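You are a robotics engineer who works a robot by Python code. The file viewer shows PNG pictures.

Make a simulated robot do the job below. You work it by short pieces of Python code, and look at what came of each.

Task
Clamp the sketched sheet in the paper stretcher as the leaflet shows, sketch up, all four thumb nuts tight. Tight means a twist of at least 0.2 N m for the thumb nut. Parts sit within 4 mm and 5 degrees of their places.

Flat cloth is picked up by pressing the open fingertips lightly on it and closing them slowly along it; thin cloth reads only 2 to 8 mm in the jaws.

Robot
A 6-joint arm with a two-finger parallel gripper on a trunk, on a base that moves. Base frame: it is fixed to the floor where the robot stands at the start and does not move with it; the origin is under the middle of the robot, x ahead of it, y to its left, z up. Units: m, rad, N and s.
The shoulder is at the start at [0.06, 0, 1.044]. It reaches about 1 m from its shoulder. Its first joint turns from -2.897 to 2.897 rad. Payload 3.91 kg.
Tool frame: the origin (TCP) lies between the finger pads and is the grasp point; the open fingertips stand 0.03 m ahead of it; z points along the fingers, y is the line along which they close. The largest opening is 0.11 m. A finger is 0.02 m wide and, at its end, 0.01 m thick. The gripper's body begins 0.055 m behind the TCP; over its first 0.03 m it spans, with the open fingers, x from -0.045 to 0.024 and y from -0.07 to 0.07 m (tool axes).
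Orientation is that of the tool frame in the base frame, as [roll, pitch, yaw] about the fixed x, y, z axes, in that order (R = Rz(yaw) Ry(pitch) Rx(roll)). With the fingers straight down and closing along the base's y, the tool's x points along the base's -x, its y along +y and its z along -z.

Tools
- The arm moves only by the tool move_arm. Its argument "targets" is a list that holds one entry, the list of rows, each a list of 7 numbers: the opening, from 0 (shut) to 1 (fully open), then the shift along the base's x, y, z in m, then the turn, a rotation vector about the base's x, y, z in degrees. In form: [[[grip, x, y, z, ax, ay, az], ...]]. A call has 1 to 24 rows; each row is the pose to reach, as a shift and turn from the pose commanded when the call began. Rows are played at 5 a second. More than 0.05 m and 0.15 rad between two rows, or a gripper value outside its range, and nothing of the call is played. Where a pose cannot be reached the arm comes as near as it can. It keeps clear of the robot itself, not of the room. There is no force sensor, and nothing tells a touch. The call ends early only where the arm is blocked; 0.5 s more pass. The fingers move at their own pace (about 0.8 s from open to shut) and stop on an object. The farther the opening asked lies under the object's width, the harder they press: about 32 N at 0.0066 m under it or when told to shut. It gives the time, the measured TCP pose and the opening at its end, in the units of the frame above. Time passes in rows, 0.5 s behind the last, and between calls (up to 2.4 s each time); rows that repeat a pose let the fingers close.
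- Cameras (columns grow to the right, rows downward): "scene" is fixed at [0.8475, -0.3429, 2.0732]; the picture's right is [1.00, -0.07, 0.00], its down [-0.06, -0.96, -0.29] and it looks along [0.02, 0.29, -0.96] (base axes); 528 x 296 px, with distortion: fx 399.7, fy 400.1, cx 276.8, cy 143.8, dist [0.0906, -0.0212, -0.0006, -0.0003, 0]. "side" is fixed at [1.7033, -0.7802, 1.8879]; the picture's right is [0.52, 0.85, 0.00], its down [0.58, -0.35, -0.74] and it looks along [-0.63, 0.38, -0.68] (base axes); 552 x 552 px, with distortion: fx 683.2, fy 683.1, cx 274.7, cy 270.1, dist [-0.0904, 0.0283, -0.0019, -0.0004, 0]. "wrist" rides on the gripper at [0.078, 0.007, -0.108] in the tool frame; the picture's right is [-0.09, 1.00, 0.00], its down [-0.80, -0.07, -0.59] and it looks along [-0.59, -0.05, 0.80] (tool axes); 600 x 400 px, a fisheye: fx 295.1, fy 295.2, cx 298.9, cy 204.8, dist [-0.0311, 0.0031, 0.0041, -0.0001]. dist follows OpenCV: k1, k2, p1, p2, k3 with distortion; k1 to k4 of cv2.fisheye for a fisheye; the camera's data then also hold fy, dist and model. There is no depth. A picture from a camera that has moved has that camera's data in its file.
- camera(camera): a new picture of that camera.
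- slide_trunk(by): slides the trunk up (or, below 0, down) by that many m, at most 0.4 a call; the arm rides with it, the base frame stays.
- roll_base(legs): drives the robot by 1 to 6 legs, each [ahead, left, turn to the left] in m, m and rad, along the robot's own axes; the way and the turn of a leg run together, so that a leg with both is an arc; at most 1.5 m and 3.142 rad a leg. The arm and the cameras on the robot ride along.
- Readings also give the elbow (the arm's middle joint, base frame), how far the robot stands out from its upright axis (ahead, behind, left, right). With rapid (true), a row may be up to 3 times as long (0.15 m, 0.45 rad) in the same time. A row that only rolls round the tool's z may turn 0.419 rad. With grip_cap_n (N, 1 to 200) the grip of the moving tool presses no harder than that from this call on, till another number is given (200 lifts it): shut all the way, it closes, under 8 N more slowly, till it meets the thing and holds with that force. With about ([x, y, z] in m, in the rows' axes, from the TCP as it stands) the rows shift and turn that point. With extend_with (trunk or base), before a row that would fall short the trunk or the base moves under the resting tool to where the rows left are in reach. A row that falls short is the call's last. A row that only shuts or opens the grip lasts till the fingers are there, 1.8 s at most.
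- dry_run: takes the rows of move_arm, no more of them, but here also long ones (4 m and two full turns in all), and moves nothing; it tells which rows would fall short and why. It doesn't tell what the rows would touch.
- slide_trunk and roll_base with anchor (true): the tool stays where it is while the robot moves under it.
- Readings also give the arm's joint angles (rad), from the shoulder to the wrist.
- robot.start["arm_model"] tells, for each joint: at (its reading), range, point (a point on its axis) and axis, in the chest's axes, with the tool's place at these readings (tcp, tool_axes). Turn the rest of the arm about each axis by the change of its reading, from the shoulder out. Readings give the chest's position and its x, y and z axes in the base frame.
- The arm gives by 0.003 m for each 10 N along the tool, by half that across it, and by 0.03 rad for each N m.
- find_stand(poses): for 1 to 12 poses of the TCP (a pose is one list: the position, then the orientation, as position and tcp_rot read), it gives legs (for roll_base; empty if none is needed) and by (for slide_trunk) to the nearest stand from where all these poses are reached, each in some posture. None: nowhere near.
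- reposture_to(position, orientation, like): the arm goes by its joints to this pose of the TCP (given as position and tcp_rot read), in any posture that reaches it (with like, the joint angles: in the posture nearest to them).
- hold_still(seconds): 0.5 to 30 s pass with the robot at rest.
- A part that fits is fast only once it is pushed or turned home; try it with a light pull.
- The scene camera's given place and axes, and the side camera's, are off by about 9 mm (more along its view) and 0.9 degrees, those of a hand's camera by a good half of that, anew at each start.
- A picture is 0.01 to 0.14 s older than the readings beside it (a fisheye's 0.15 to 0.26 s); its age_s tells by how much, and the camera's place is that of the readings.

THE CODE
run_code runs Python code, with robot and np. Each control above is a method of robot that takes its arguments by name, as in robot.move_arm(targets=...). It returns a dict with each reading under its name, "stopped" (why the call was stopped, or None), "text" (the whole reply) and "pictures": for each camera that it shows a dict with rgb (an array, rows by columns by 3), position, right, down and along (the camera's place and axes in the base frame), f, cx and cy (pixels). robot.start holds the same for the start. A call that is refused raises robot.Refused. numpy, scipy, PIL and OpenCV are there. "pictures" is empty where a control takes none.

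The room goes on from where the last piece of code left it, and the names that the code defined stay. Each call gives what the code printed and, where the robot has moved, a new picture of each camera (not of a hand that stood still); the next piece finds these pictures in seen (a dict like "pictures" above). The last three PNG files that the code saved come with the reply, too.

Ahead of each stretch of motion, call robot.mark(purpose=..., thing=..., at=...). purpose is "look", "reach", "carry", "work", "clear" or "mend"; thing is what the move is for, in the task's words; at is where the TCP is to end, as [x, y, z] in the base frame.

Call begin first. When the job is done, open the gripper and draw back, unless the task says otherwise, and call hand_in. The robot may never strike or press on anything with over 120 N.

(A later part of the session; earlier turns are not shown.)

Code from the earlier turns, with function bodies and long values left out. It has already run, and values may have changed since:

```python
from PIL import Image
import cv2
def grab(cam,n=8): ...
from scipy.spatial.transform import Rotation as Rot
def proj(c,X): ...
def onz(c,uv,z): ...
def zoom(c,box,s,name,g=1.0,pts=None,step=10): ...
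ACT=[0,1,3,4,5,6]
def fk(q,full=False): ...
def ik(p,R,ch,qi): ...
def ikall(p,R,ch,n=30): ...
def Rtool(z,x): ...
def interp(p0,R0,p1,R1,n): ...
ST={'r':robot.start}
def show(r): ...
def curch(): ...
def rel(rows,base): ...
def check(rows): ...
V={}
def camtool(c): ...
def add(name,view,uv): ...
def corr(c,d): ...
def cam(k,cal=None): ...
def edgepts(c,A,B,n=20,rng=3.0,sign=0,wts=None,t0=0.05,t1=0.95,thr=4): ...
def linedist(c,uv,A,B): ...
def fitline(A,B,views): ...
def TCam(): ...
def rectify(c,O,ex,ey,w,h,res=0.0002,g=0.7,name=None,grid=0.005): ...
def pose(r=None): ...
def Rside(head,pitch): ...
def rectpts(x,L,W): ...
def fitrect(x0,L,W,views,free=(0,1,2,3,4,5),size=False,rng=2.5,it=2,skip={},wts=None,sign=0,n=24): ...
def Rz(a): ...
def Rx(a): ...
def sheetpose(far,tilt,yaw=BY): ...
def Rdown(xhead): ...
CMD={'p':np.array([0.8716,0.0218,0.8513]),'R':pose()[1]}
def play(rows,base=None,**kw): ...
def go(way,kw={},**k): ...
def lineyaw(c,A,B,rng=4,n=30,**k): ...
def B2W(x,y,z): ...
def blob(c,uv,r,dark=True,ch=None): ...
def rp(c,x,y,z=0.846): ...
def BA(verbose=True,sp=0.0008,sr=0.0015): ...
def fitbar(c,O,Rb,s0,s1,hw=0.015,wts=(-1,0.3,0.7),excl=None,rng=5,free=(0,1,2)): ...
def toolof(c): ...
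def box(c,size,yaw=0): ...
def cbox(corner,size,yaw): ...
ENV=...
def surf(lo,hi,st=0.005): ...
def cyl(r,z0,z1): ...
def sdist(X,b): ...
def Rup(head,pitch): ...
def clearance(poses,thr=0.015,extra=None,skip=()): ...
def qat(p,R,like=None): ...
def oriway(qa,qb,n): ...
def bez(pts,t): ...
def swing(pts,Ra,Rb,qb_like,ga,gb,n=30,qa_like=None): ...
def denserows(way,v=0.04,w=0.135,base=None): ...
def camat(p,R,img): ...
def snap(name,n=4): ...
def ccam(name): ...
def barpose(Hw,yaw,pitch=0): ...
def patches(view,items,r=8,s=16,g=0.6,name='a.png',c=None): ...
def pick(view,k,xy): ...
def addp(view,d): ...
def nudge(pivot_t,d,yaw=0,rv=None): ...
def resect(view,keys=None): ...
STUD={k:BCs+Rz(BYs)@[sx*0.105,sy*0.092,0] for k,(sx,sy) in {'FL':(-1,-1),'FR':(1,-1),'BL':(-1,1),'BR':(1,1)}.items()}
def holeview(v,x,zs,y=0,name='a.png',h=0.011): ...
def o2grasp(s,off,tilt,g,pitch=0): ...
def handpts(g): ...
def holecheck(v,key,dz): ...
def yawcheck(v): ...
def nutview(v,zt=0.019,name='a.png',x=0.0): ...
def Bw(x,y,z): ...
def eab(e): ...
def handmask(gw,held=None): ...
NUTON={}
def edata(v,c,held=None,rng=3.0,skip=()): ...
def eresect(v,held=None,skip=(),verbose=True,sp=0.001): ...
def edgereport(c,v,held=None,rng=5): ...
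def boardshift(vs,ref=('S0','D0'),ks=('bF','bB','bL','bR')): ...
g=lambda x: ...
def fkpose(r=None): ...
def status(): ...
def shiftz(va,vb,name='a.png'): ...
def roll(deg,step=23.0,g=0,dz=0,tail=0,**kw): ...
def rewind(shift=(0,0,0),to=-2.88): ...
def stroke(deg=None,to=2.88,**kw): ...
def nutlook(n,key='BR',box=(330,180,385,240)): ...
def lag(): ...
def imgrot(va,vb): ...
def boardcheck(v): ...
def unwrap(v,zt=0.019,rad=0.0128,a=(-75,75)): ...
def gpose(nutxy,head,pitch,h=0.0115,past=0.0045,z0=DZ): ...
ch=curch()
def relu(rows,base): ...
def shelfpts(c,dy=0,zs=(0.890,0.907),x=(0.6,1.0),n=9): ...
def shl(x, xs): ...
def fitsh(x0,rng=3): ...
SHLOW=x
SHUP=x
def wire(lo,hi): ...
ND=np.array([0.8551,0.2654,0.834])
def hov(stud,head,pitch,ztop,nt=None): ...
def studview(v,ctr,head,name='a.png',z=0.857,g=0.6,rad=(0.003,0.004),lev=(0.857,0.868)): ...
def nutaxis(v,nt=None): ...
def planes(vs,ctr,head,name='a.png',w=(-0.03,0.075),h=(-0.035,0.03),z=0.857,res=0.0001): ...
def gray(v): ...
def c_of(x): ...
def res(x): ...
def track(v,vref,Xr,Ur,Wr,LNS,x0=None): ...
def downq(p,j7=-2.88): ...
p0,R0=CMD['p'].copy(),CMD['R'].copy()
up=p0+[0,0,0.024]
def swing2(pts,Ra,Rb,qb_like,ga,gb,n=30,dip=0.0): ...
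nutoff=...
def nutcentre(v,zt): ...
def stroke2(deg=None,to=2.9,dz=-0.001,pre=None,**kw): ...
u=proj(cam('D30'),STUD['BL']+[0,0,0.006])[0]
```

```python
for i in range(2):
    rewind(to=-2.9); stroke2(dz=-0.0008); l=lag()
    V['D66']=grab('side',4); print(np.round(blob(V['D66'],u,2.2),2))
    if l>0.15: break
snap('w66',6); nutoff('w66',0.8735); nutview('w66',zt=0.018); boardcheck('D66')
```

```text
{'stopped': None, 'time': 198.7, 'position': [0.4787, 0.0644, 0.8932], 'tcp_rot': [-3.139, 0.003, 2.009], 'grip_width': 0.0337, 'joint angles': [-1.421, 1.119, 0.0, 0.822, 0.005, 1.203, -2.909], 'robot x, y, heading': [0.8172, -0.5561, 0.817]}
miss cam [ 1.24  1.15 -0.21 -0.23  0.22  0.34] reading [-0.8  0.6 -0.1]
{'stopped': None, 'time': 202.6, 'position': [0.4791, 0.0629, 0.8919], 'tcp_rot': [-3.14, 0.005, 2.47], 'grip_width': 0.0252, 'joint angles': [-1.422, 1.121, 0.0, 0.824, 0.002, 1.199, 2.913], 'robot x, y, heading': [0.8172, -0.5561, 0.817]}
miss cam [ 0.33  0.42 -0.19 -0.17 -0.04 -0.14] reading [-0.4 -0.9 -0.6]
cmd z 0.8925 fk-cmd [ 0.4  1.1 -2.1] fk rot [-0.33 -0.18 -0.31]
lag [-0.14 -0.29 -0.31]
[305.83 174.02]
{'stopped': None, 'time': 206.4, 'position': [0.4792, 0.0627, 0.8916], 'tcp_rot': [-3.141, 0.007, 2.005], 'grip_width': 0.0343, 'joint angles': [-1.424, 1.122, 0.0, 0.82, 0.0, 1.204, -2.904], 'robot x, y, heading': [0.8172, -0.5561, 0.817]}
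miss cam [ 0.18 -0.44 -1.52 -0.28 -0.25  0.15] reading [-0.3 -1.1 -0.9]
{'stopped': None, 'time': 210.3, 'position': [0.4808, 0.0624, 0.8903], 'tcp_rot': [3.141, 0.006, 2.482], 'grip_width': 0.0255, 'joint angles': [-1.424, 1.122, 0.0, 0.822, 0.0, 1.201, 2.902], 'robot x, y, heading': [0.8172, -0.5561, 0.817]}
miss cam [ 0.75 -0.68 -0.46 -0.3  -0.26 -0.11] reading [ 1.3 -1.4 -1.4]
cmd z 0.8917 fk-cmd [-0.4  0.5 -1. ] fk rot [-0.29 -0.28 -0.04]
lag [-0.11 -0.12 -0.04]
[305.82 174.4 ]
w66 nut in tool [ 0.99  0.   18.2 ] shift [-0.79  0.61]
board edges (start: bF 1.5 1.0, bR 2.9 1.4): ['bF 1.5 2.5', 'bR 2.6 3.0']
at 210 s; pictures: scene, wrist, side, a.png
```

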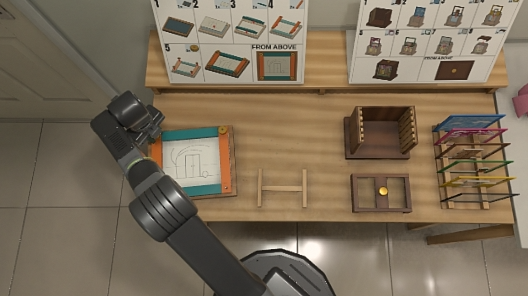

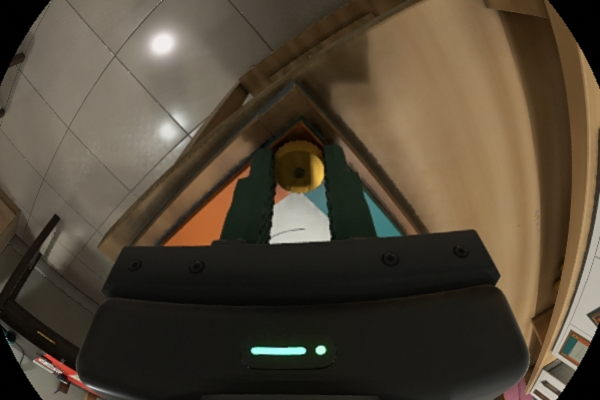

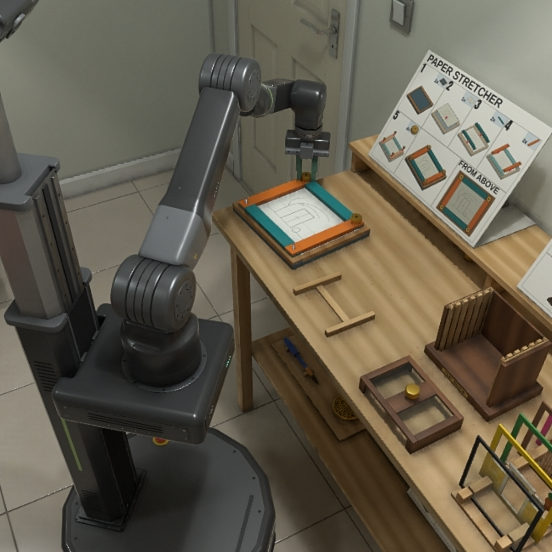

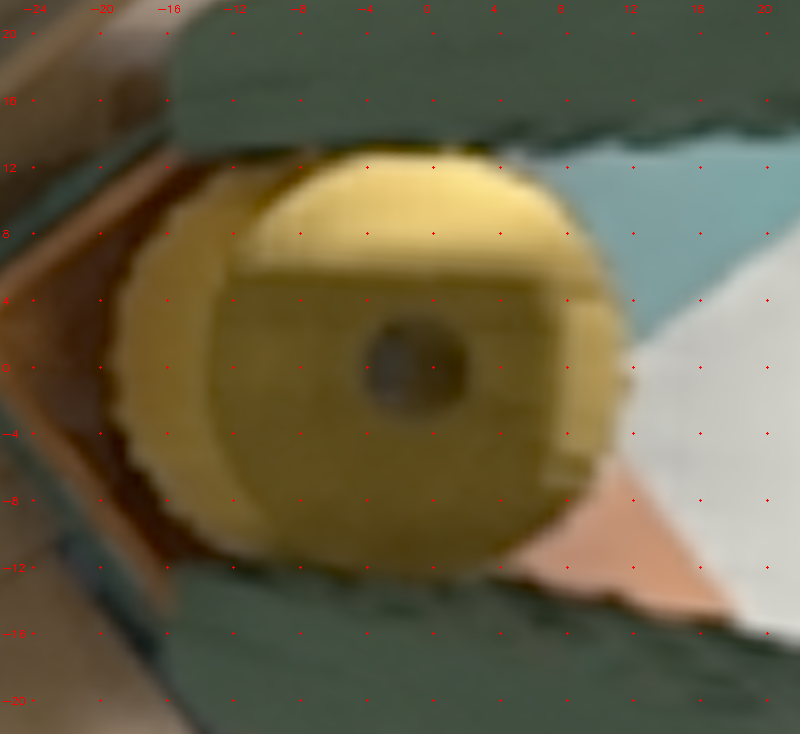

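```python
uA=proj(cam('D30'),STUD['BR']+[0,0,0.006])[0]
print('nut A px',[(d,np.round(blob(V[d],uA,2.2),2).tolist()) for d in('D41','D43','D44','D45','D46','D47','D48','D49','D51','D52','D54')])
rewind(to=-2.9); snap('w67',6); nutoff('w67',0.8735)
stroke2(deg=95,dz=-0.0002); l=lag(); V['D67']=grab('side',4); print(np.round(blob(V['D67'],u,2.2),2))
snap('w67b',6); nutview('w67b',zt=0.018)
```

```text
nut A px [('D41', [356.28, 215.08]), ('D43', [356.18, 215.39]), ('D44', [355.93, 215.31]), ('D45', [356.08, 215.49]), ('D46', [356.01, 215.69]), ('D47', [356.08, 216.07]), ('D48', [356.13, 216.24]), ('D49', [356.12, 216.25]), ('D51', [356.28, 216.18]), ('D52', [356.18, 216.26]), ('D54', [356.19, 216.21])]
{'stopped': None, 'time': 214.3, 'position': [0.4801, 0.0621, 0.891], 'tcp_rot': [3.139, 0.009, 2.0], 'grip_width': 0.0338, 'joint angles': [-1.424, 1.124, 0.0, 0.819, 0.002, 1.204, -2.901], 'robot x, y, heading': [0.8172, -0.5561, 0.817]}
miss cam [-0.95  0.42  0.38 -0.46 -0.18  0.04] reading [ 0.6 -1.7 -0.7]
w67 nut in tool [ 0.34  0.21 18.2 ] shift [0.05 0.39]
{'stopped': None, 'time': 216.2, 'position': [0.4798, 0.0627, 0.8918], 'tcp_rot': [-3.139, 0.0, 0.343], 'grip_width': 0.0249, 'joint angles': [-1.422, 1.121, 0.0, 0.827, 0.0, 1.19, -1.243], 'robot x, y, heading': [0.8172, -0.5561, 0.817]}
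miss cam [-0.03  0.32  1.16  0.11  0.07  0.02] reading [ 0.3 -1.1  0.3]
cmd z 0.8915 fk-cmd [-0.5  0.4 -0.8] fk rot [ 0.04 -0.03 -0.09]
lag [ 0.02 -0.1  -0.09]
[308.29 173.5 ]
at 216 s; pictures: scene, wrist, side, a.png
```

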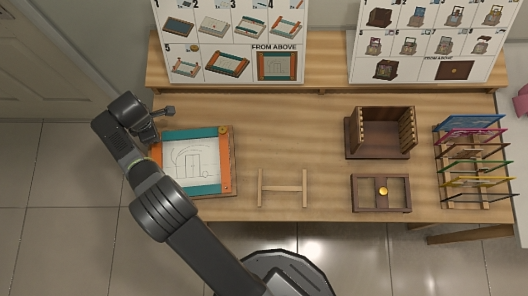

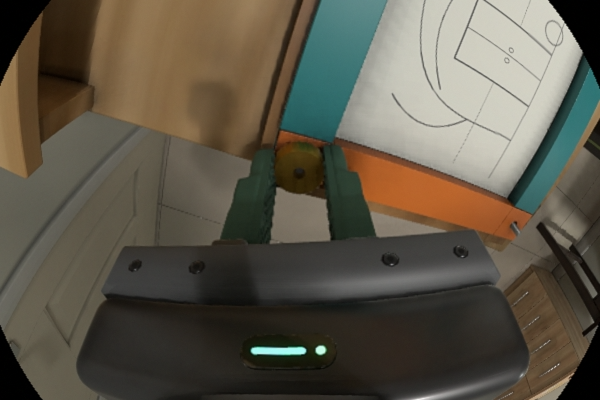

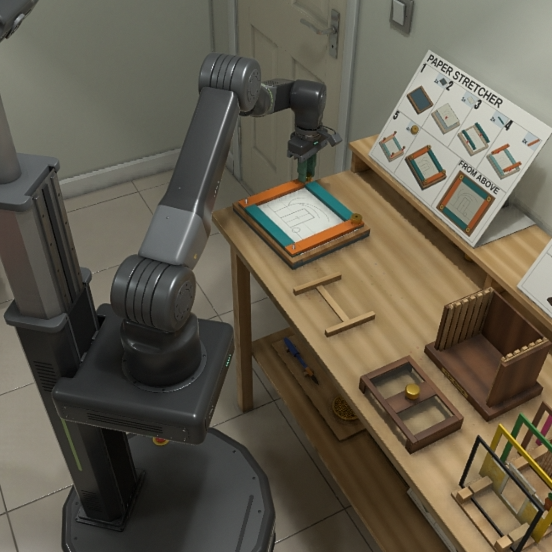

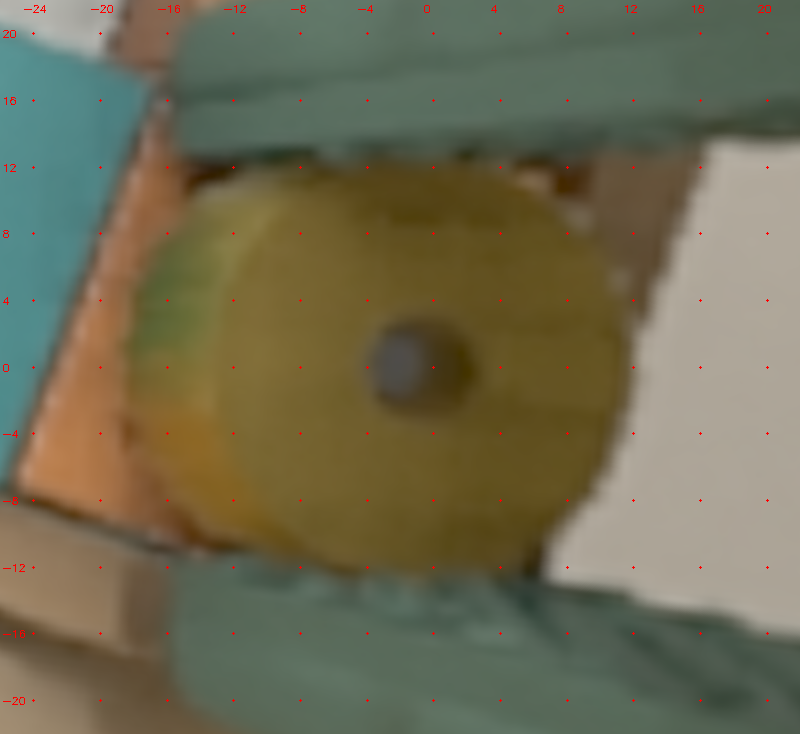

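```python
ims=[]
for v,zt in(('w46',0.0165),('w47',0.0165),('w48',0.018),('w49',0.0185),('w53',0.0195),('w65',0.0178),('w66',0.0182),('w67',0.0182),('w67b',0.0182)):
    tc=camat(np.zeros(3),np.eye(3),V[v]); C=nutcentre(v,zt)
    o=rectify(tc,C,[-1,0,0],[0,1,0],(-0.006,0.006),(-0.006,0.006),res=0.00004,g=0.6,grid=0).astype(np.float32); o=np.ascontiguousarray(np.clip(o/np.percentile(o,95)*220,0,255).astype(np.uint8))
    cv2.putText(o,v,(3,14),0,0.5,(255,0,0),1); ims.append(o)
ims.append(ims[0]*0)
Image.fromarray(np.vstack([np.hstack(ims[:5]),np.hstack(ims[5:])])).save('a.png')
```

```text
at 216 s; pictures: a.png
```

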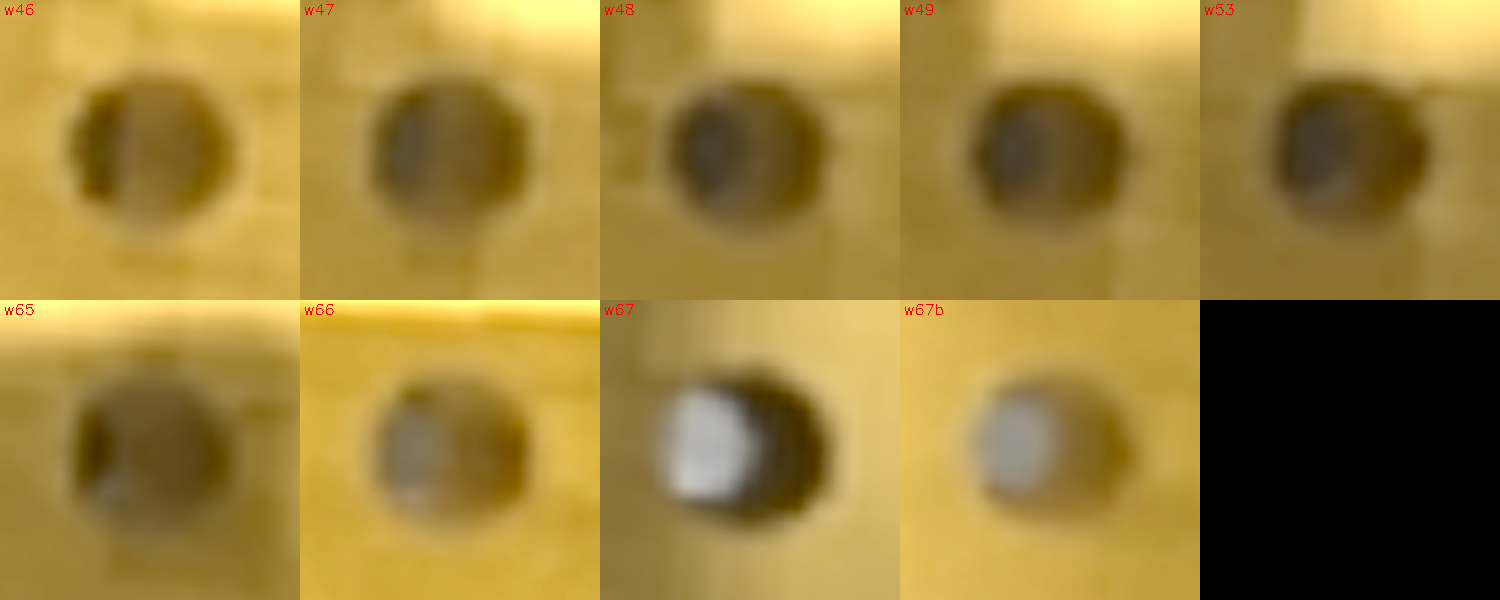

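```python
def creep(n,deg=8,tag='x',stop=0.45):
    ims=[]
    for i in range(n):
        if ST['r']['joint angles'][6]+np.radians(deg)>2.98: print('J7 end'); break
        p,R=CMD['p'].copy(),CMD['R'].copy(); k=int(np.ceil(deg/20))
        r=robot.move_arm(targets=[rel([(p,Rz(-deg*(j+1)/k)@R,0) for j in range(k)],(p,R))]); ST['r']=r; CMD['R']=Rz(-deg)@R
        print(i,'J7 %.3f grip %.4f'%(r['joint angles'][6],r['grip_width']),end=' '); l=lag()
        snap('w%s_%d'%(tag,i),4); ims.append(unwrap('w%s_%d'%(tag,i),zt=0.0185))
        if l>stop: break
    if ims: Image.fromarray(np.vstack(ims)).save('a.png')
    return l
creep(5,deg=20,tag='68',stop=0.3)
```

```text
0 J7 -0.890 grip 0.0249 lag [-0.06 -0.16 -0.18]
1 J7 -0.545 grip 0.0249 lag [0.22 0.13 0.06]
2 J7 -0.199 grip 0.0254 lag [0.45 0.31 0.27]
at 218 s; pictures: scene, wrist, side, a.png
```

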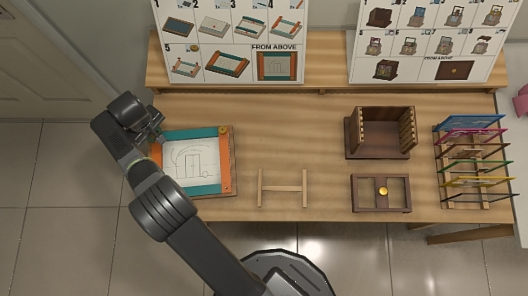

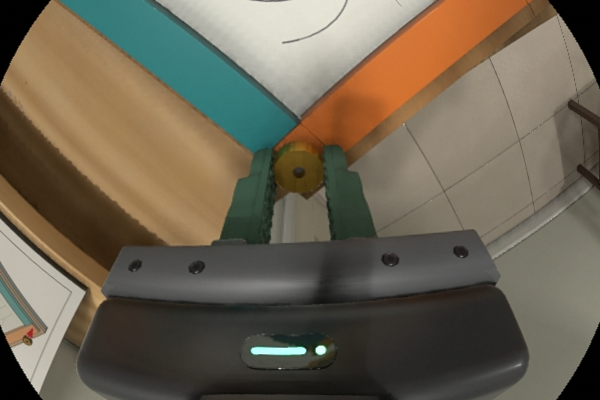

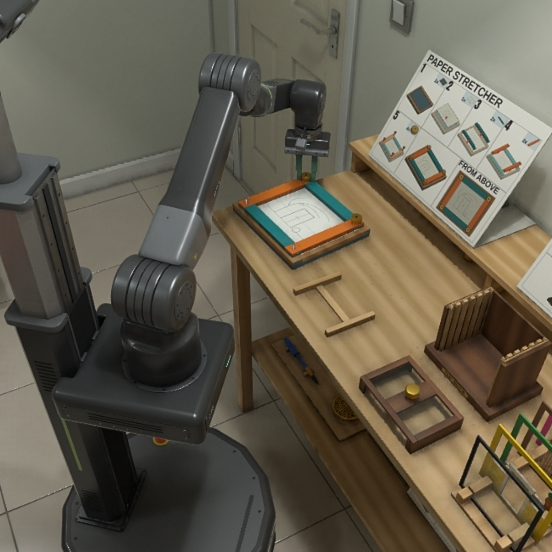

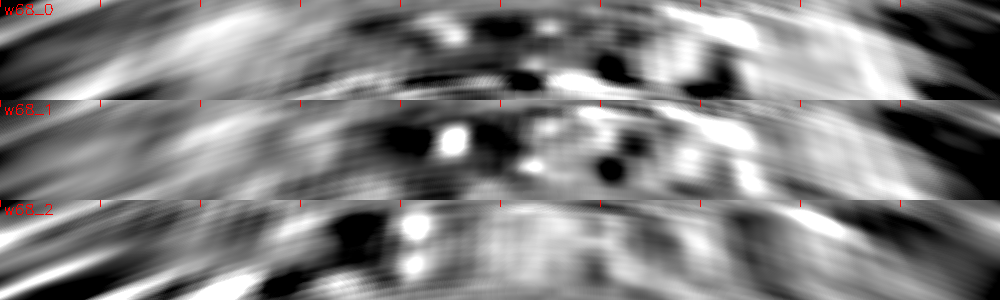

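```python
creep(6,deg=4,tag='69',stop=0.52)
V['D69']=grab('side',4); boardcheck('D69'); print(np.round(blob(V['D69'],u,2.2),2))
```

```text
0 J7 -0.134 grip 0.0257 lag [0.56 0.59 0.53]
board edges (start: bF 1.5 1.0, bR 2.9 1.4): ['bF 1.6 2.4', 'bR 2.7 3.0']
[305.63 174.37]
at 219 s; pictures: scene, wrist, side, a.png
```

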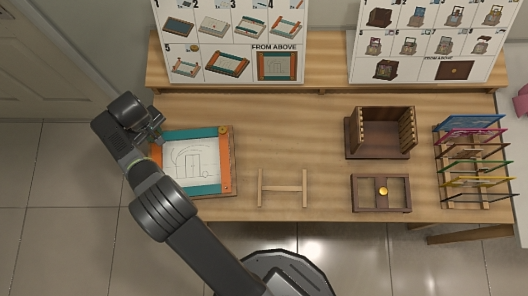

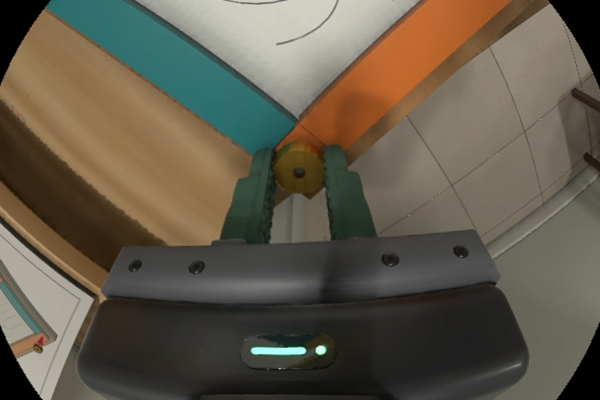

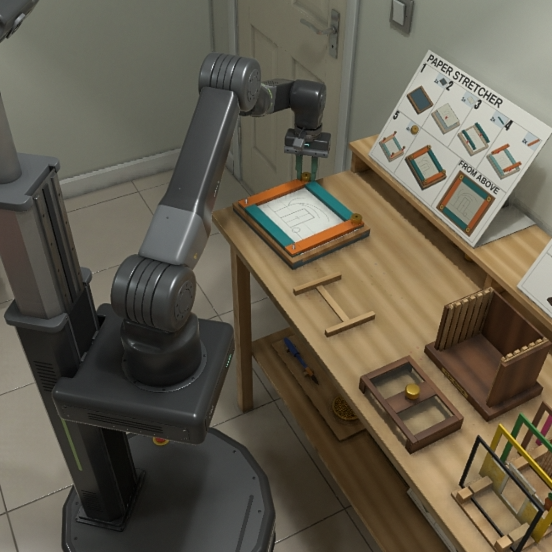

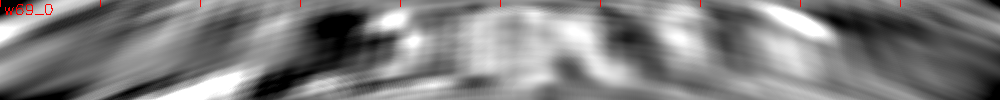

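```python
NUTON['BL']=0.872; ENV['nutBL']=box([0.4795,0.0638,0.8645],[0.027,0.027,0.015])
ENV['shelf']=cbox([0.45,0.1906+0.0532*0.45,0.892],[1.2,0.2,0.016],-3.05)
ENV['nutD']=box(ND-[0,0,0.0075],[0.026,0.026,0.015])
NC=np.array([0.9080,0.2560,0.834])
HC,PC=86.6,22.0
pC,RC=gpose(NC,HC,PC,h=0.0127,past=0.0045)
GC=0.040/0.11
preC=pC-0.095*RC[:,2]
qC=[x for x in ikall(preC,RC,curch()) if x[5]<0]; print(qC, np.round(preC,3), np.round(qat(pC,RC,qC[0]),2))
print(clearance([(pC,RC,GC)],0.03))
p0,R0=CMD['p'].copy(),CMD['R'].copy(); up=p0+[0,0,0.028]
qa=qat(up,R0); qb=qat(preC,RC,qC[0]); ch=curch()
def jpath(qa,qb,n,fs):
    out=[]
    for t in np.linspace(0,1,n+1)[1:]:
        q=qa+(qb-qa)*np.array([fs.get(i,lambda s:s)(t) for i in range(7)])+np.array([fs.get(('b',i),0)*np.sin(np.pi*t) for i in range(7)])
        a,b_=fk(q); out.append((ch[0]+ch[1]@a,ch[1]@b_,q))
    return out
J=jpath(qa,qb,40,{('b',1):-0.12,('b',3):0.25})
for a,b_,q in J[3::4]: print(np.round(a,3),np.round(b_[:,2],2),np.round(q[ACT],2))
print(clearance([(a,b_,GC) for a,b_,q in J],0.04))
```

```text
Traceback (most recent call last):
  File "code123", line 9, in <module>
    qC=[x for x in ikall(preC,RC,curch()) if x[5]<0]; print(qC, np.round(preC,3), np.round(qat(pC,RC,qC[0]),2))
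                                                                                                     ~~^^^
IndexError: list index out of range
at 219 s; pictures: none, as the robot has not moved
```

```python
print(ikall(preC,RC,curch(),n=60))
ch=curch()
for back in(0,0.05,0.095):
    q,e=ik(pC-back*RC[:,2],RC,ch,np.array([-0.83,1.1,0,1.4,0.3,-0.5,2.85])); print(np.round(q,2),e)
pDn,RDn=gpose(ND,HC,PC,h=0.0127,past=0.004)
for back in(0,0.05,0.095):
    q,e=ik(pDn-back*RC[:,2],RC,ch,np.array([-0.83,1.1,0,1.4,0.3,-0.5,2.85])); print(np.round(q,2),e)
```

```text
[]
[-0.79  1.2   0.    1.29  0.2  -0.54  3.  ] 0.003691953949457303
[-0.81  1.11  0.    1.45  0.22 -0.62  3.  ] 0.006609264910294165
[-0.82  1.04  0.    1.59  0.23 -0.69  3.  ] 0.009008205248953686
[-0.88  1.21  0.    1.24  0.35 -0.51  2.9 ] 2.1262211959881833e-10
[-0.89  1.12  0.    1.41  0.34 -0.6   2.94] 9.67367823751002e-12
[-0.91  1.05  0.    1.56  0.33 -0.67  2.96] 5.7169925886318747e-08
at 219 s; pictures: none, as the robot has not moved
```

```python
HC=83.3
pC,RC=gpose(NC,HC,PC,h=0.0127,past=0.0045); preC=pC-0.095*RC[:,2]
seedN=np.array([-0.83,1.1,0,1.4,0.3,-0.5,2.85])
qb=qat(preC,RC,seedN); print(np.round(qb,2),np.round(qat(pC,RC,seedN),2),np.round(preC,3))
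print(clearance([(pC,RC,GC)],0.03))
p0,R0=CMD['p'].copy(),CMD['R'].copy(); up=p0+[0,0,0.028]
qa=qat(up,R0); ch=curch()
def jpath(qa,qb,n,fs):
    out=[]
    for t in np.linspace(0,1,n+1)[1:]:
        q=qa+(qb-qa)*np.array([fs.get(i,lambda s:s)(t) for i in range(7)])+np.array([fs.get(('b',i),0)*np.sin(np.pi*t) for i in range(7)])
        a,b_=fk(q); out.append((ch[0]+ch[1]@a,ch[1]@b_,q))
    return out
J=jpath(qa,qb,40,{('b',1):-0.14,('b',3):0.22})
for a,b_,q in J[3::4]: print(np.round(a,3),np.round(b_[:,2],2),np.round(q[ACT],2))
print(clearance([(a,b_,GC) for a,b_,q in J],0.05))
```

```text
[-0.84  1.04  0.    1.58  0.3  -0.69  2.99] [-0.81  1.2   0.    1.27  0.32 -0.53  2.93] [0.895 0.145 0.879]
{('fing', 'desk'): 3.4, ('fing', 'shelf'): 19.3, ('fing', 'nutD'): 9.2, ('body', 'desk'): 22.3, ('body', 'shelf'): 4.2, ('body', 'leaflet'): 25.0, ('bump', 'desk'): 2.8, ('wrist', 'desk'): 23.3}
[0.515 0.073 0.905] [-0.08  0.06 -1.  ] [-1.36  1.03  0.96  0.03  1.05  0.18]
[0.553 0.078 0.892] [-0.14  0.14 -0.98] [-1.31  0.99  1.1   0.06  0.85  0.49]
[0.592 0.083 0.883] [-0.19  0.23 -0.95] [-1.25  0.96  1.22  0.09  0.66  0.81]
[0.631 0.089 0.875] [-0.22  0.34 -0.92] [-1.19  0.93  1.33  0.12  0.47  1.12]
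[0.67  0.097 0.871] [-0.22  0.45 -0.87] [-1.13  0.92  1.42  0.15  0.28  1.43]
[0.711 0.108 0.868] [-0.2   0.57 -0.8 ] [-1.07  0.92  1.49  0.18  0.08  1.74]
[0.753 0.12  0.868] [-0.16  0.68 -0.72] [-1.01  0.94  1.53  0.21 -0.11  2.05]
[0.798 0.133 0.869] [-0.09  0.78 -0.62] [-0.96  0.97  1.56  0.24 -0.3   2.36]
[0.845 0.142 0.873] [ 0.    0.87 -0.5 ] [-0.9   1.    1.58  0.27 -0.5   2.67]
[0.895 0.145 0.878] [ 0.11  0.92 -0.37] [-0.84  1.04  1.58  0.3  -0.69  2.99]
{('fing', 'board'): -12.9, ('fing', 'studBL'): 7.0, ('fing', 'bars'): -6.0, ('fing', 'nutBL'): 1.4, ('fing', 'desk'): 5.6, ('fing', 'nutBR'): -7.5, ('body', 'nutBR'): 18.6, ('fing', 'studBR'): -2.9, ('body', 'studBR'): 31.2, ('body', 'bars'): 24.7, ('bump', 'nutBR'): 36.1, ('bump', 'studBR'): 41.9, ('body', 'board'): 31.8, ('bump', 'bars'): 49.8, ('fing', 'shelf'): 19.6, ('body', 'desk'): 43.5, ('bump', 'desk'): 38.1, ('fing', 'leaflet'): 40.9, ('wrist', 'rest'): 40.9}
at 219 s; pictures: none, as the robot has not moved
```

```python
J=jpath(qa,qb,60,{('b',1):-0.27,('b',3):0.25})
for a,b_,q in J[5::6]: print(np.round(a,3),np.round(b_[:,2],2),np.round(q[ACT],2))
print(clearance([(a,b_,GC) for a,b_,q in J],0.05))
ST_g=ST['g']; ST['g']=GC
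rows=denserows([(a,b_,GC) for a,b_,q in J[:-1]]+[(preC,RC,GC)],0.045,0.16,(up,R0)); ST['g']=ST_g
print(len(rows)); check([(up,R0,GC)]+rows)
print(robot.dry_run(targets=[relu([(up,R0,GC)]+rows,(p0,R0))])['text'])
```

```text
[0.514 0.074 0.928] [-0.09  0.09 -0.99] [-1.36  0.99  0.97  0.03  1.05  0.18]
[0.552 0.08  0.937] [-0.17  0.19 -0.97] [-1.31  0.91  1.12  0.06  0.85  0.49]
[0.59  0.086 0.943] [-0.22  0.3  -0.93] [-1.25  0.85  1.25  0.09  0.66  0.81]
[0.629 0.092 0.945] [-0.25  0.41 -0.88] [-1.19  0.81  1.36  0.12  0.47  1.12]
[0.668 0.101 0.943] [-0.25  0.53 -0.81] [-1.13  0.79  1.45  0.15  0.28  1.43]
[0.709 0.112 0.937] [-0.23  0.64 -0.74] [-1.07  0.8   1.51  0.18  0.08  1.74]
[0.752 0.125 0.927] [-0.17  0.73 -0.66] [-1.01  0.84  1.56  0.21 -0.11  2.05]
[0.797 0.136 0.913] [-0.1   0.82 -0.57] [-0.96  0.89  1.58  0.24 -0.3   2.36]
[0.845 0.144 0.896] [-0.    0.88 -0.47] [-0.9   0.96  1.58  0.27 -0.5   2.67]
[0.895 0.145 0.878] [ 0.11  0.92 -0.37] [-0.84  1.04  1.58  0.3  -0.69  2.99]
{('fing', 'board'): 45.6, ('fing', 'studBL'): 25.0, ('fing', 'bars'): 33.6, ('fing', 'nutBL'): 18.9, ('fing', 'nutBR'): 30.5, ('fing', 'studBR'): 39.3, ('fing', 'shelf'): 12.4, ('fing', 'leaflet'): 22.4, ('fing', 'desk'): 39.0, ('bump', 'desk'): 38.4, ('wrist', 'rest'): 40.9}
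27
rows 28 end q [-0.84  1.04  1.58  0.3  -0.69  2.99] err 0.0000 step 0.29 minJ6 0.01
Traceback (most recent call last):
  File "code126", line 7, in <module>
    print(robot.dry_run(targets=[relu([(up,R0,GC)]+rows,(p0,R0))])['text'])
          ~~~~~~~~~~~~~^^^^^^^^^^^^^^^^^^^^^^^^^^^^^^^^^^^^^^^^^^^
Refused: the rows must be a list of 1 to 24 entries
at 219 s; pictures: none, as the robot has not moved
```

```python
HC=83.0
pC,RC=gpose(NC,HC,PC,h=0.0127,past=0.0045); preC=pC-0.105*RC[:,2]; qb=qat(preC,RC,seedN); print(np.round(qb,3))
J=jpath(qa,qb,60,{('b',1):-0.36,('b',3):0.42})
for a,b_,q in J[5::6]: print(np.round(a,3),np.round(b_[:,2],2),np.round(q[ACT],2))
print(clearance([(a,b_,GC) for a,b_,q in J],0.05))
ST_g=ST['g']; ST['g']=GC
rows=denserows([(a,b_,GC) for a,b_,q in J[:-1]]+[(preC,RC,GC)],0.045,0.205,(up,R0)); ST['g']=ST_g
print(len(rows)); check([(up,R0,GC)]+rows)
q=qa.copy()
for a,b_,g in rows: q,e=ik(a,b_,ch,q); print(np.round(q[[4,5,6]],2),end=' ')
print(robot.dry_run(targets=[relu([(up,R0,GC)]+rows,(p0,R0))])['text'])
```

```text
[-0.847  1.026  0.     1.612  0.315 -0.702  2.983]
[0.524 0.059 0.929] [-0.08  0.07 -0.99] [-1.36  0.96  1.03  0.03  1.05  0.18]
[0.57  0.048 0.937] [-0.15  0.15 -0.98] [-1.31  0.86  1.22  0.06  0.85  0.49]
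[0.615 0.037 0.941] [-0.2   0.24 -0.95] [-1.25  0.77  1.4   0.1   0.66  0.81]
[0.655 0.031 0.941] [-0.23  0.35 -0.91] [-1.19  0.72  1.53  0.13  0.46  1.12]
[0.693 0.033 0.939] [-0.23  0.46 -0.85] [-1.13  0.69  1.63  0.16  0.27  1.43]
[0.729 0.045 0.934] [-0.21  0.58 -0.79] [-1.08  0.71  1.69  0.19  0.07  1.74]
[0.765 0.066 0.926] [-0.16  0.69 -0.7 ] [-1.02  0.75  1.71  0.22 -0.12  2.05]
[0.804 0.092 0.915] [-0.09  0.79 -0.61] [-0.96  0.83  1.7   0.25 -0.31  2.36]
[0.847 0.117 0.9  ] [ 0.    0.87 -0.5 ] [-0.9   0.92  1.66  0.28 -0.51  2.67]
[0.893 0.136 0.882] [ 0.11  0.92 -0.37] [-0.85  1.03  1.61  0.32 -0.7   2.98]
{('fing', 'board'): 45.7, ('fing', 'studBL'): 25.9, ('fing', 'bars'): 33.9, ('fing', 'nutBL'): 19.3, ('fing', 'nutBR'): 28.0, ('fing', 'studBR'): 40.3, ('fing', 'shelf'): 24.1, ('fing', 'desk'): 42.7, ('fing', 'leaflet'): 43.0, ('bump', 'desk'): 42.1, ('wrist', 'rest'): 44.6}
21
rows 22 end q [-0.85  1.03  1.61  0.32 -0.7   2.98] err 0.0000 step 0.16 minJ6 0.03
[ 0.01  1.19 -0.05] [0.02 1.09 0.11] [0.04 0.99 0.27] [0.06 0.89 0.43] [0.07 0.8  0.58] [0.09 0.7  0.74] [0.1  0.61 0.89] [0.12 0.51 1.04] [0.13 0.41 1.19] [0.15 0.32 1.35] [0.17 0.22 1.5 ] [0.18 0.13 1.65] [0.2  0.03 1.8 ] [ 0.21 -0.06  1.96] [ 0.23 -0.16  2.11] [ 0.24 -0.26  2.27] [ 0.26 -0.35  2.42] [ 0.27 -0.45  2.58] [ 0.29 -0.55  2.74] [ 0.31 -0.65  2.9 ] [ 0.32 -0.7   2.98] every row is in reach
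at 219 s; pictures: scene, wrist, side
```

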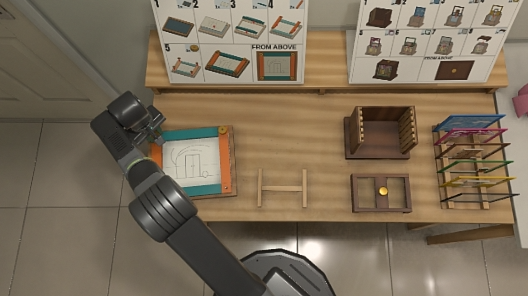

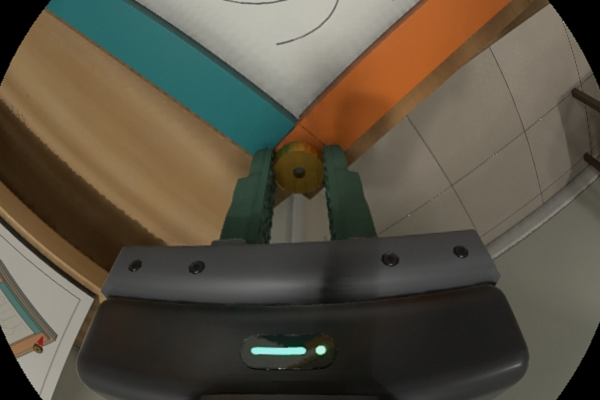

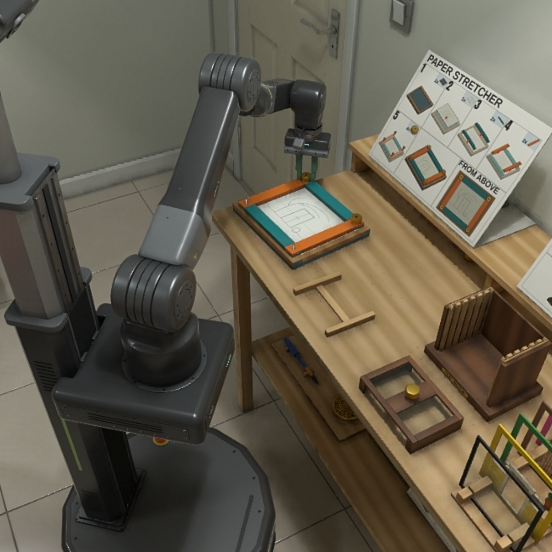

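```python
robot.mark(purpose='clear',thing='thumb nut',at=[float(x) for x in up])
play([(p0,R0,GC),(p0+[0,0,0.010],R0,GC),(up,R0,GC)])
robot.mark(purpose='reach',thing='thumb nut',at=[float(x) for x in pC])
play(rows,rapid=True); robot.hold_still(seconds=0.5)
snap('w70',8); V['D70']=grab('side',4)
c=ccam('w70')
zoom(V['w70'],(150,10,450,250),4,'a.png',0.55,pts=np.vstack([proj(c,[NC,ND])]+[proj(c,np.linspace(*shl(s,(0.8,1.0)),9)) for s in(SHLOW,SHUP)]),step=20)
```

```text
{'stopped': None, 'time': 220.0, 'position': [0.4803, 0.0634, 0.9187], 'tcp_rot': [-3.138, 0.0, -0.77], 'grip_width': 0.0403, 'joint angles': [-1.424, 1.086, 0.0, 0.815, -0.002, 1.239, -0.126], 'robot x, y, heading': [0.8172, -0.5561, 0.817]}
miss cam [ 0.53  0.27 -0.4   0.19 -0.11  0.07] reading [ 0.8 -0.4 -0.8]
{'stopped': None, 'time': 224.6, 'position': [0.8928, 0.136, 0.8808], 'tcp_rot': [3.138, -1.189, 1.453], 'grip_width': 0.0403, 'joint angles': [-0.852, 1.031, 0.0, 1.607, 0.323, -0.703, 2.976], 'robot x, y, heading': [0.8172, -0.5561, 0.817]}
miss cam [-0.88  1.26  0.82  0.02 -0.04  0.21] reading [-0.5 -0.2 -1.5]
at 225 s; pictures: scene, wrist, side, a.png
```

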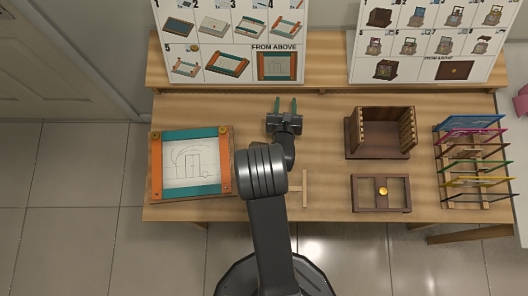

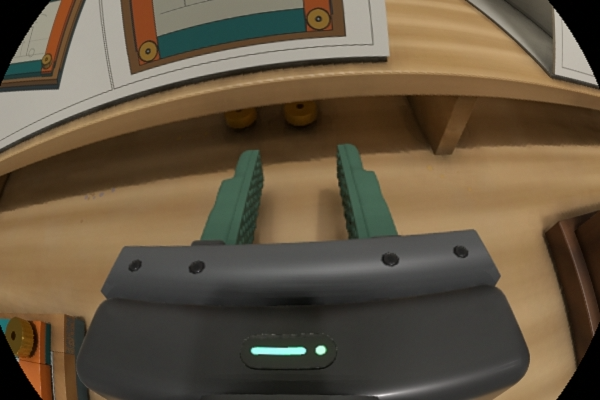

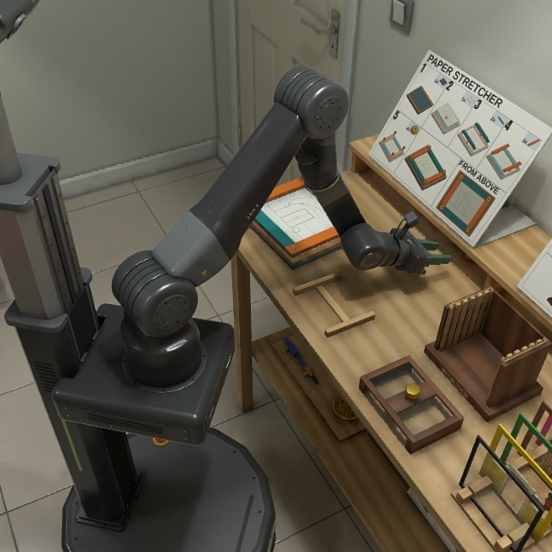

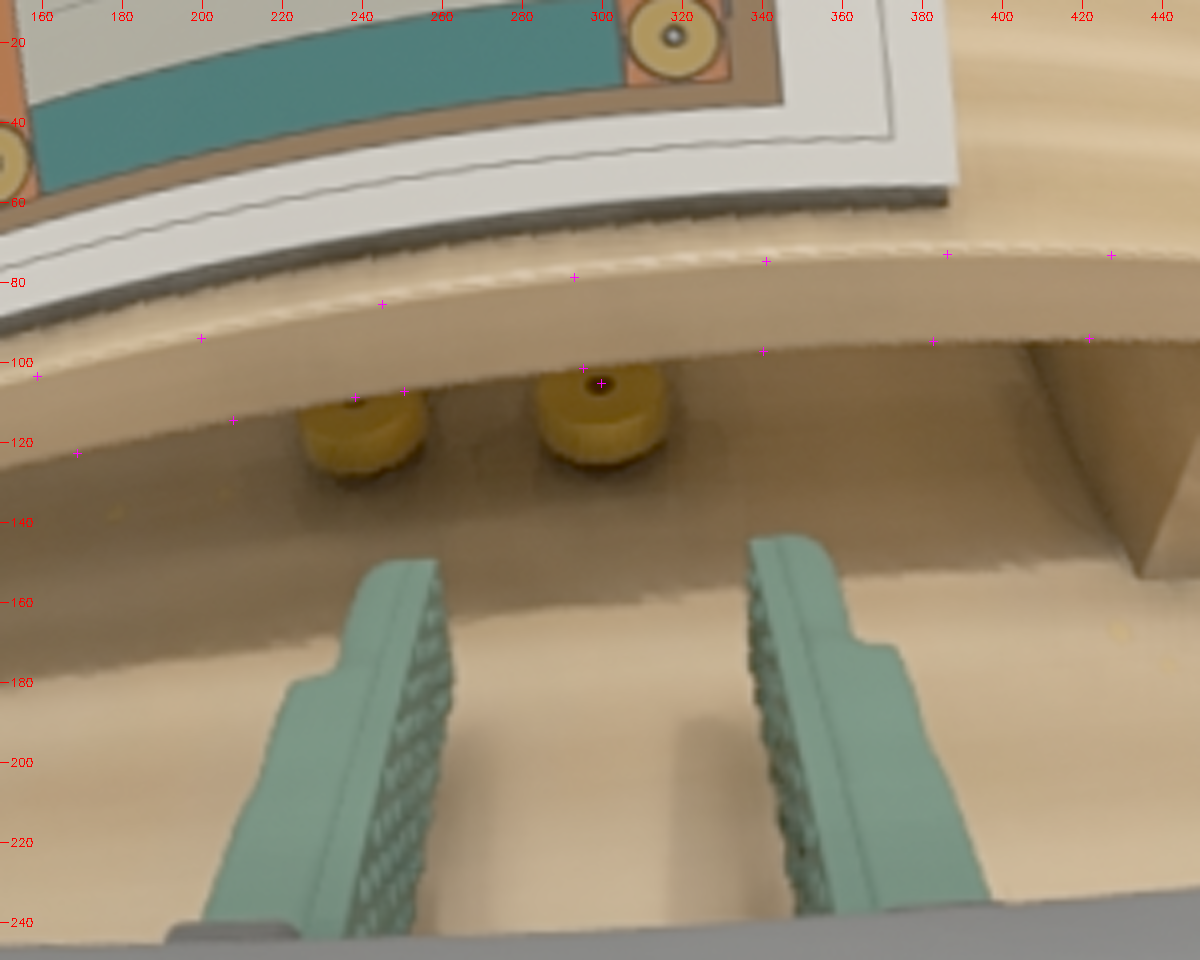

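```python
uc=blob(V['w70'],(299.7,105.4),4); print(np.round(onz(ccam('w70'),uc,0.834)[0],4))
z_=RC[:,2]
rows=[(pC-s*z_,RC,GC) for s in(0.096,0.078,0.058,0.040,0.026,0.016,0.008,0.003,0.0)]
check(rows); r=play(rows); status()
snap('w71',4); V['D71']=grab('side',4)
m=(pose()[0]+pose(r)[0]+fkpose()[0])/3-CMD['p']; rot=Rot.from_matrix(pose()[1]@CMD['R'].T).as_rotvec(degrees=True); print(np.round(m*1e3,1),np.round(rot,2))
if np.linalg.norm(m)<0.0025 and np.linalg.norm(rot)<0.45:
    play([(pC,RC,0)]); snap('w71b',4)
zoom(V['D71'],(370,190,510,300),8,'b.png',0.7)
```

```text
[0.9076 0.2555 0.834 ]
rows 9 end q [-0.81  1.2   1.27  0.34 -0.53  2.92] err 0.0000 step 0.06 minJ6 0.53
{'stopped': None, 'time': 227.8, 'position': [0.9055, 0.2309, 0.8419], 'tcp_rot': [3.14, -1.184, 1.451], 'grip_width': 0.0403, 'joint angles': [-0.812, 1.199, 0.0, 1.267, 0.337, -0.532, 2.918], 'robot x, y, heading': [0.8172, -0.5561, 0.817]}
miss cam [ 0.47  0.16  1.81 -0.01  0.04  0.14] reading [ 0.3 -2.  -1. ]
cmd z 0.8429 fk-cmd [-0.6  0.4 -1. ] fk rot [-0.06 -0.02  0.05]
[ 0.1 -0.5 -0.1] [-0.01  0.04  0.14]
{'stopped': None, 'time': 228.6, 'position': [0.9054, 0.2311, 0.8416], 'tcp_rot': [3.14, -1.183, 1.452], 'grip_width': 0.0254, 'joint angles': [-0.812, 1.199, 0.0, 1.267, 0.339, -0.529, 2.915], 'robot x, y, heading': [0.8172, -0.5561, 0.817]}
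miss cam [ 0.28  0.36  1.48 -0.12  0.04  0.13] reading [ 0.2 -1.8 -1.3]
at 229 s; pictures: scene, wrist, side, b.png
```

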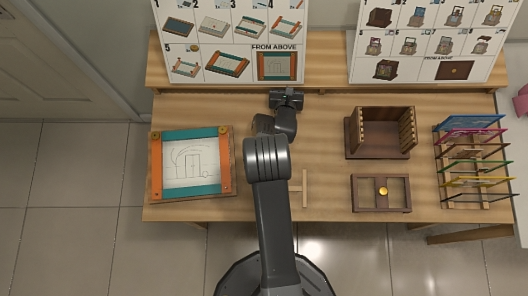

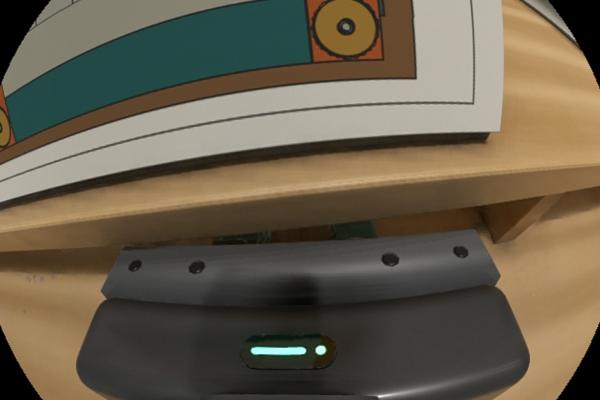

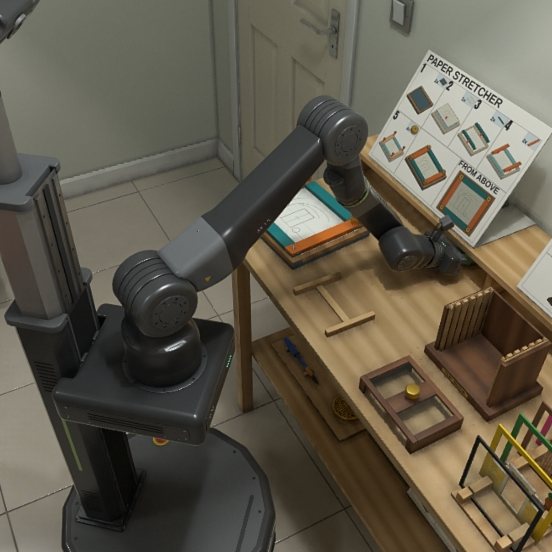

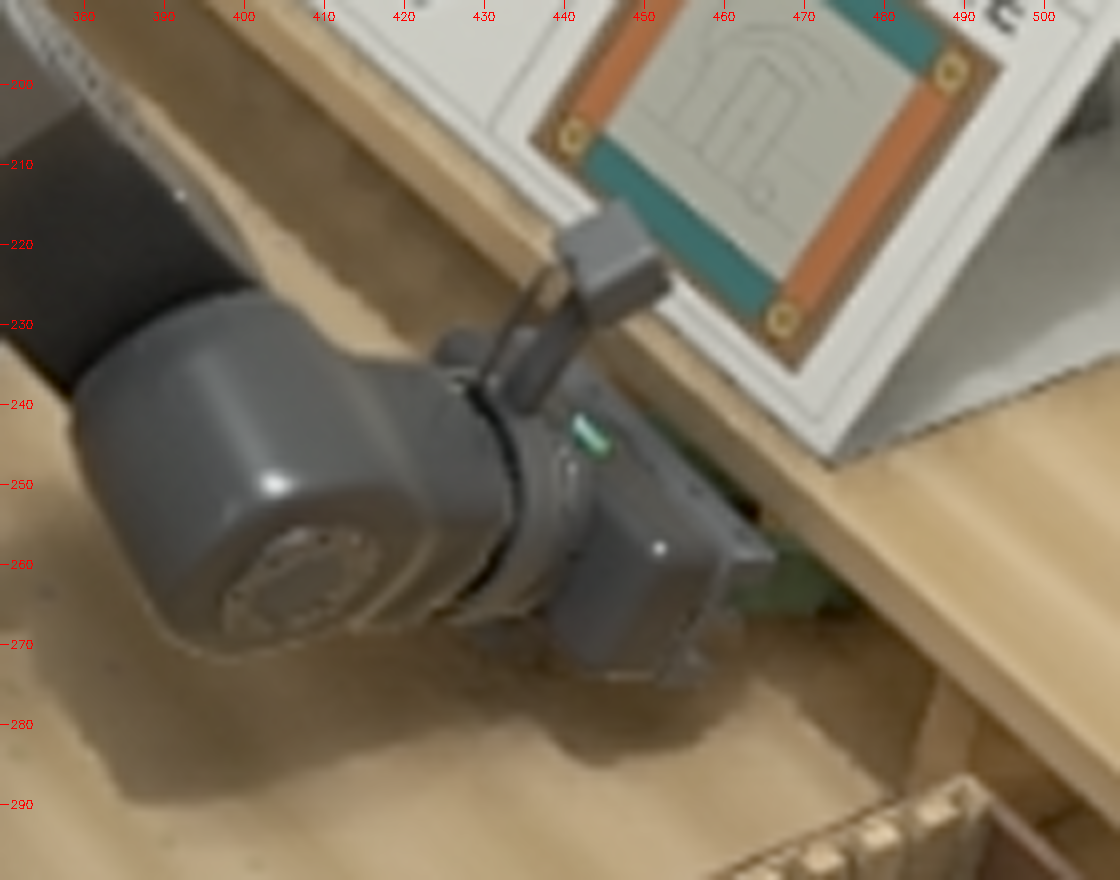

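```python
NT=RC.T@(np.array([0.9078,0.2557,0.834])-pC); NT[1]=0; print(NT*1e3)
# studs from the two nuts' axes
aBR=np.array([0.6900,0.0718]); aBL=np.array([0.4796,0.0638]); e1=(aBR-aBL)/np.linalg.norm(aBR-aBL); e2=np.array([-e1[1],e1[0]])
print(np.linalg.norm(aBR-aBL),np.degrees(np.arctan2(e1[1],e1[0])))
sFR=np.r_[aBR-0.184*e2,0.868]; sFL=np.r_[aBL-0.184*e2,0.868]; print(sFR,sFL)
p0,R0=CMD['p'].copy(),CMD['R'].copy()
for k,s in(('FR',sFR),('FL',sFL)):
    for hd in(60,75,92,105,120):
        p,R=hov(s,hd,PC,0.88); q,e=ik(p,R,curch(),np.array([-1.4,1.0,0,2.0,0.8,-1.1,2.6]))
        print(k,hd,np.round(q[ACT],2),round(e,4),robot.dry_run(targets=[relu([(p0-0.1*R0[:,2],R0,0),(p+[0,0,0.04],R,0),(p,R,0)],(p0,R0))])['text'][:150])
```

```text
[ 0.32611828  0.         24.6673966 ]
0.2105520363235653 2.177497792673639
[ 0.69699115 -0.11206714  0.868     ] [ 0.48659115 -0.12006714  0.868     ]
FR 60 [-1.64  0.92  1.84  1.57 -1.16  2.73] 0.0 every row is in reach
FR 75 [-1.66  0.92  1.99  1.26 -1.11  2.91] 0.0 every row is in reach
FR 92 [-1.62  0.91  2.12  0.91 -1.09  3.  ] 0.0188 would fall short: row 3 (row 3: joint 6 at its end (1 is at the shoulder); short by 0.032 m and 0.017 rad; another posture of the arm reaches the last
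FR 105 [-1.54  0.88  2.2   0.62 -1.09  3.  ] 0.0399 would fall short: row 2, 3 (row 2: joint 6 at its end (1 is at the shoulder); short by 0.228 m and 0.279 rad; the last pose is in reach with the trunk
FR 120 [-1.19  1.07  2.36 -0.1  -1.49  3.  ] 0.0393 would fall short: row 2, 3 (row 2: joint 6 at its end (1 is at the shoulder); short by 0.284 m and 0.559 rad; another posture of the arm reaches the l
FL 60 [-1.87  1.04  1.33  1.89 -1.35  2.35] 0.0 every row is in reach
FL 75 [-1.9   0.99  1.5   1.69 -1.17  2.43] 0.0 every row is in reach
FL 92 [-1.9   0.95  1.67  1.37 -1.01  2.59] 0.0 every row is in reach
FL 105 [-1.88  0.93  1.8   1.05 -0.95  2.76] 0.0 every row is in reach
FL 120 [-1.82  0.94  1.94  0.62 -0.97  2.98] 0.0 every row is in reach
at 229 s; pictures: scene, wrist, side
```

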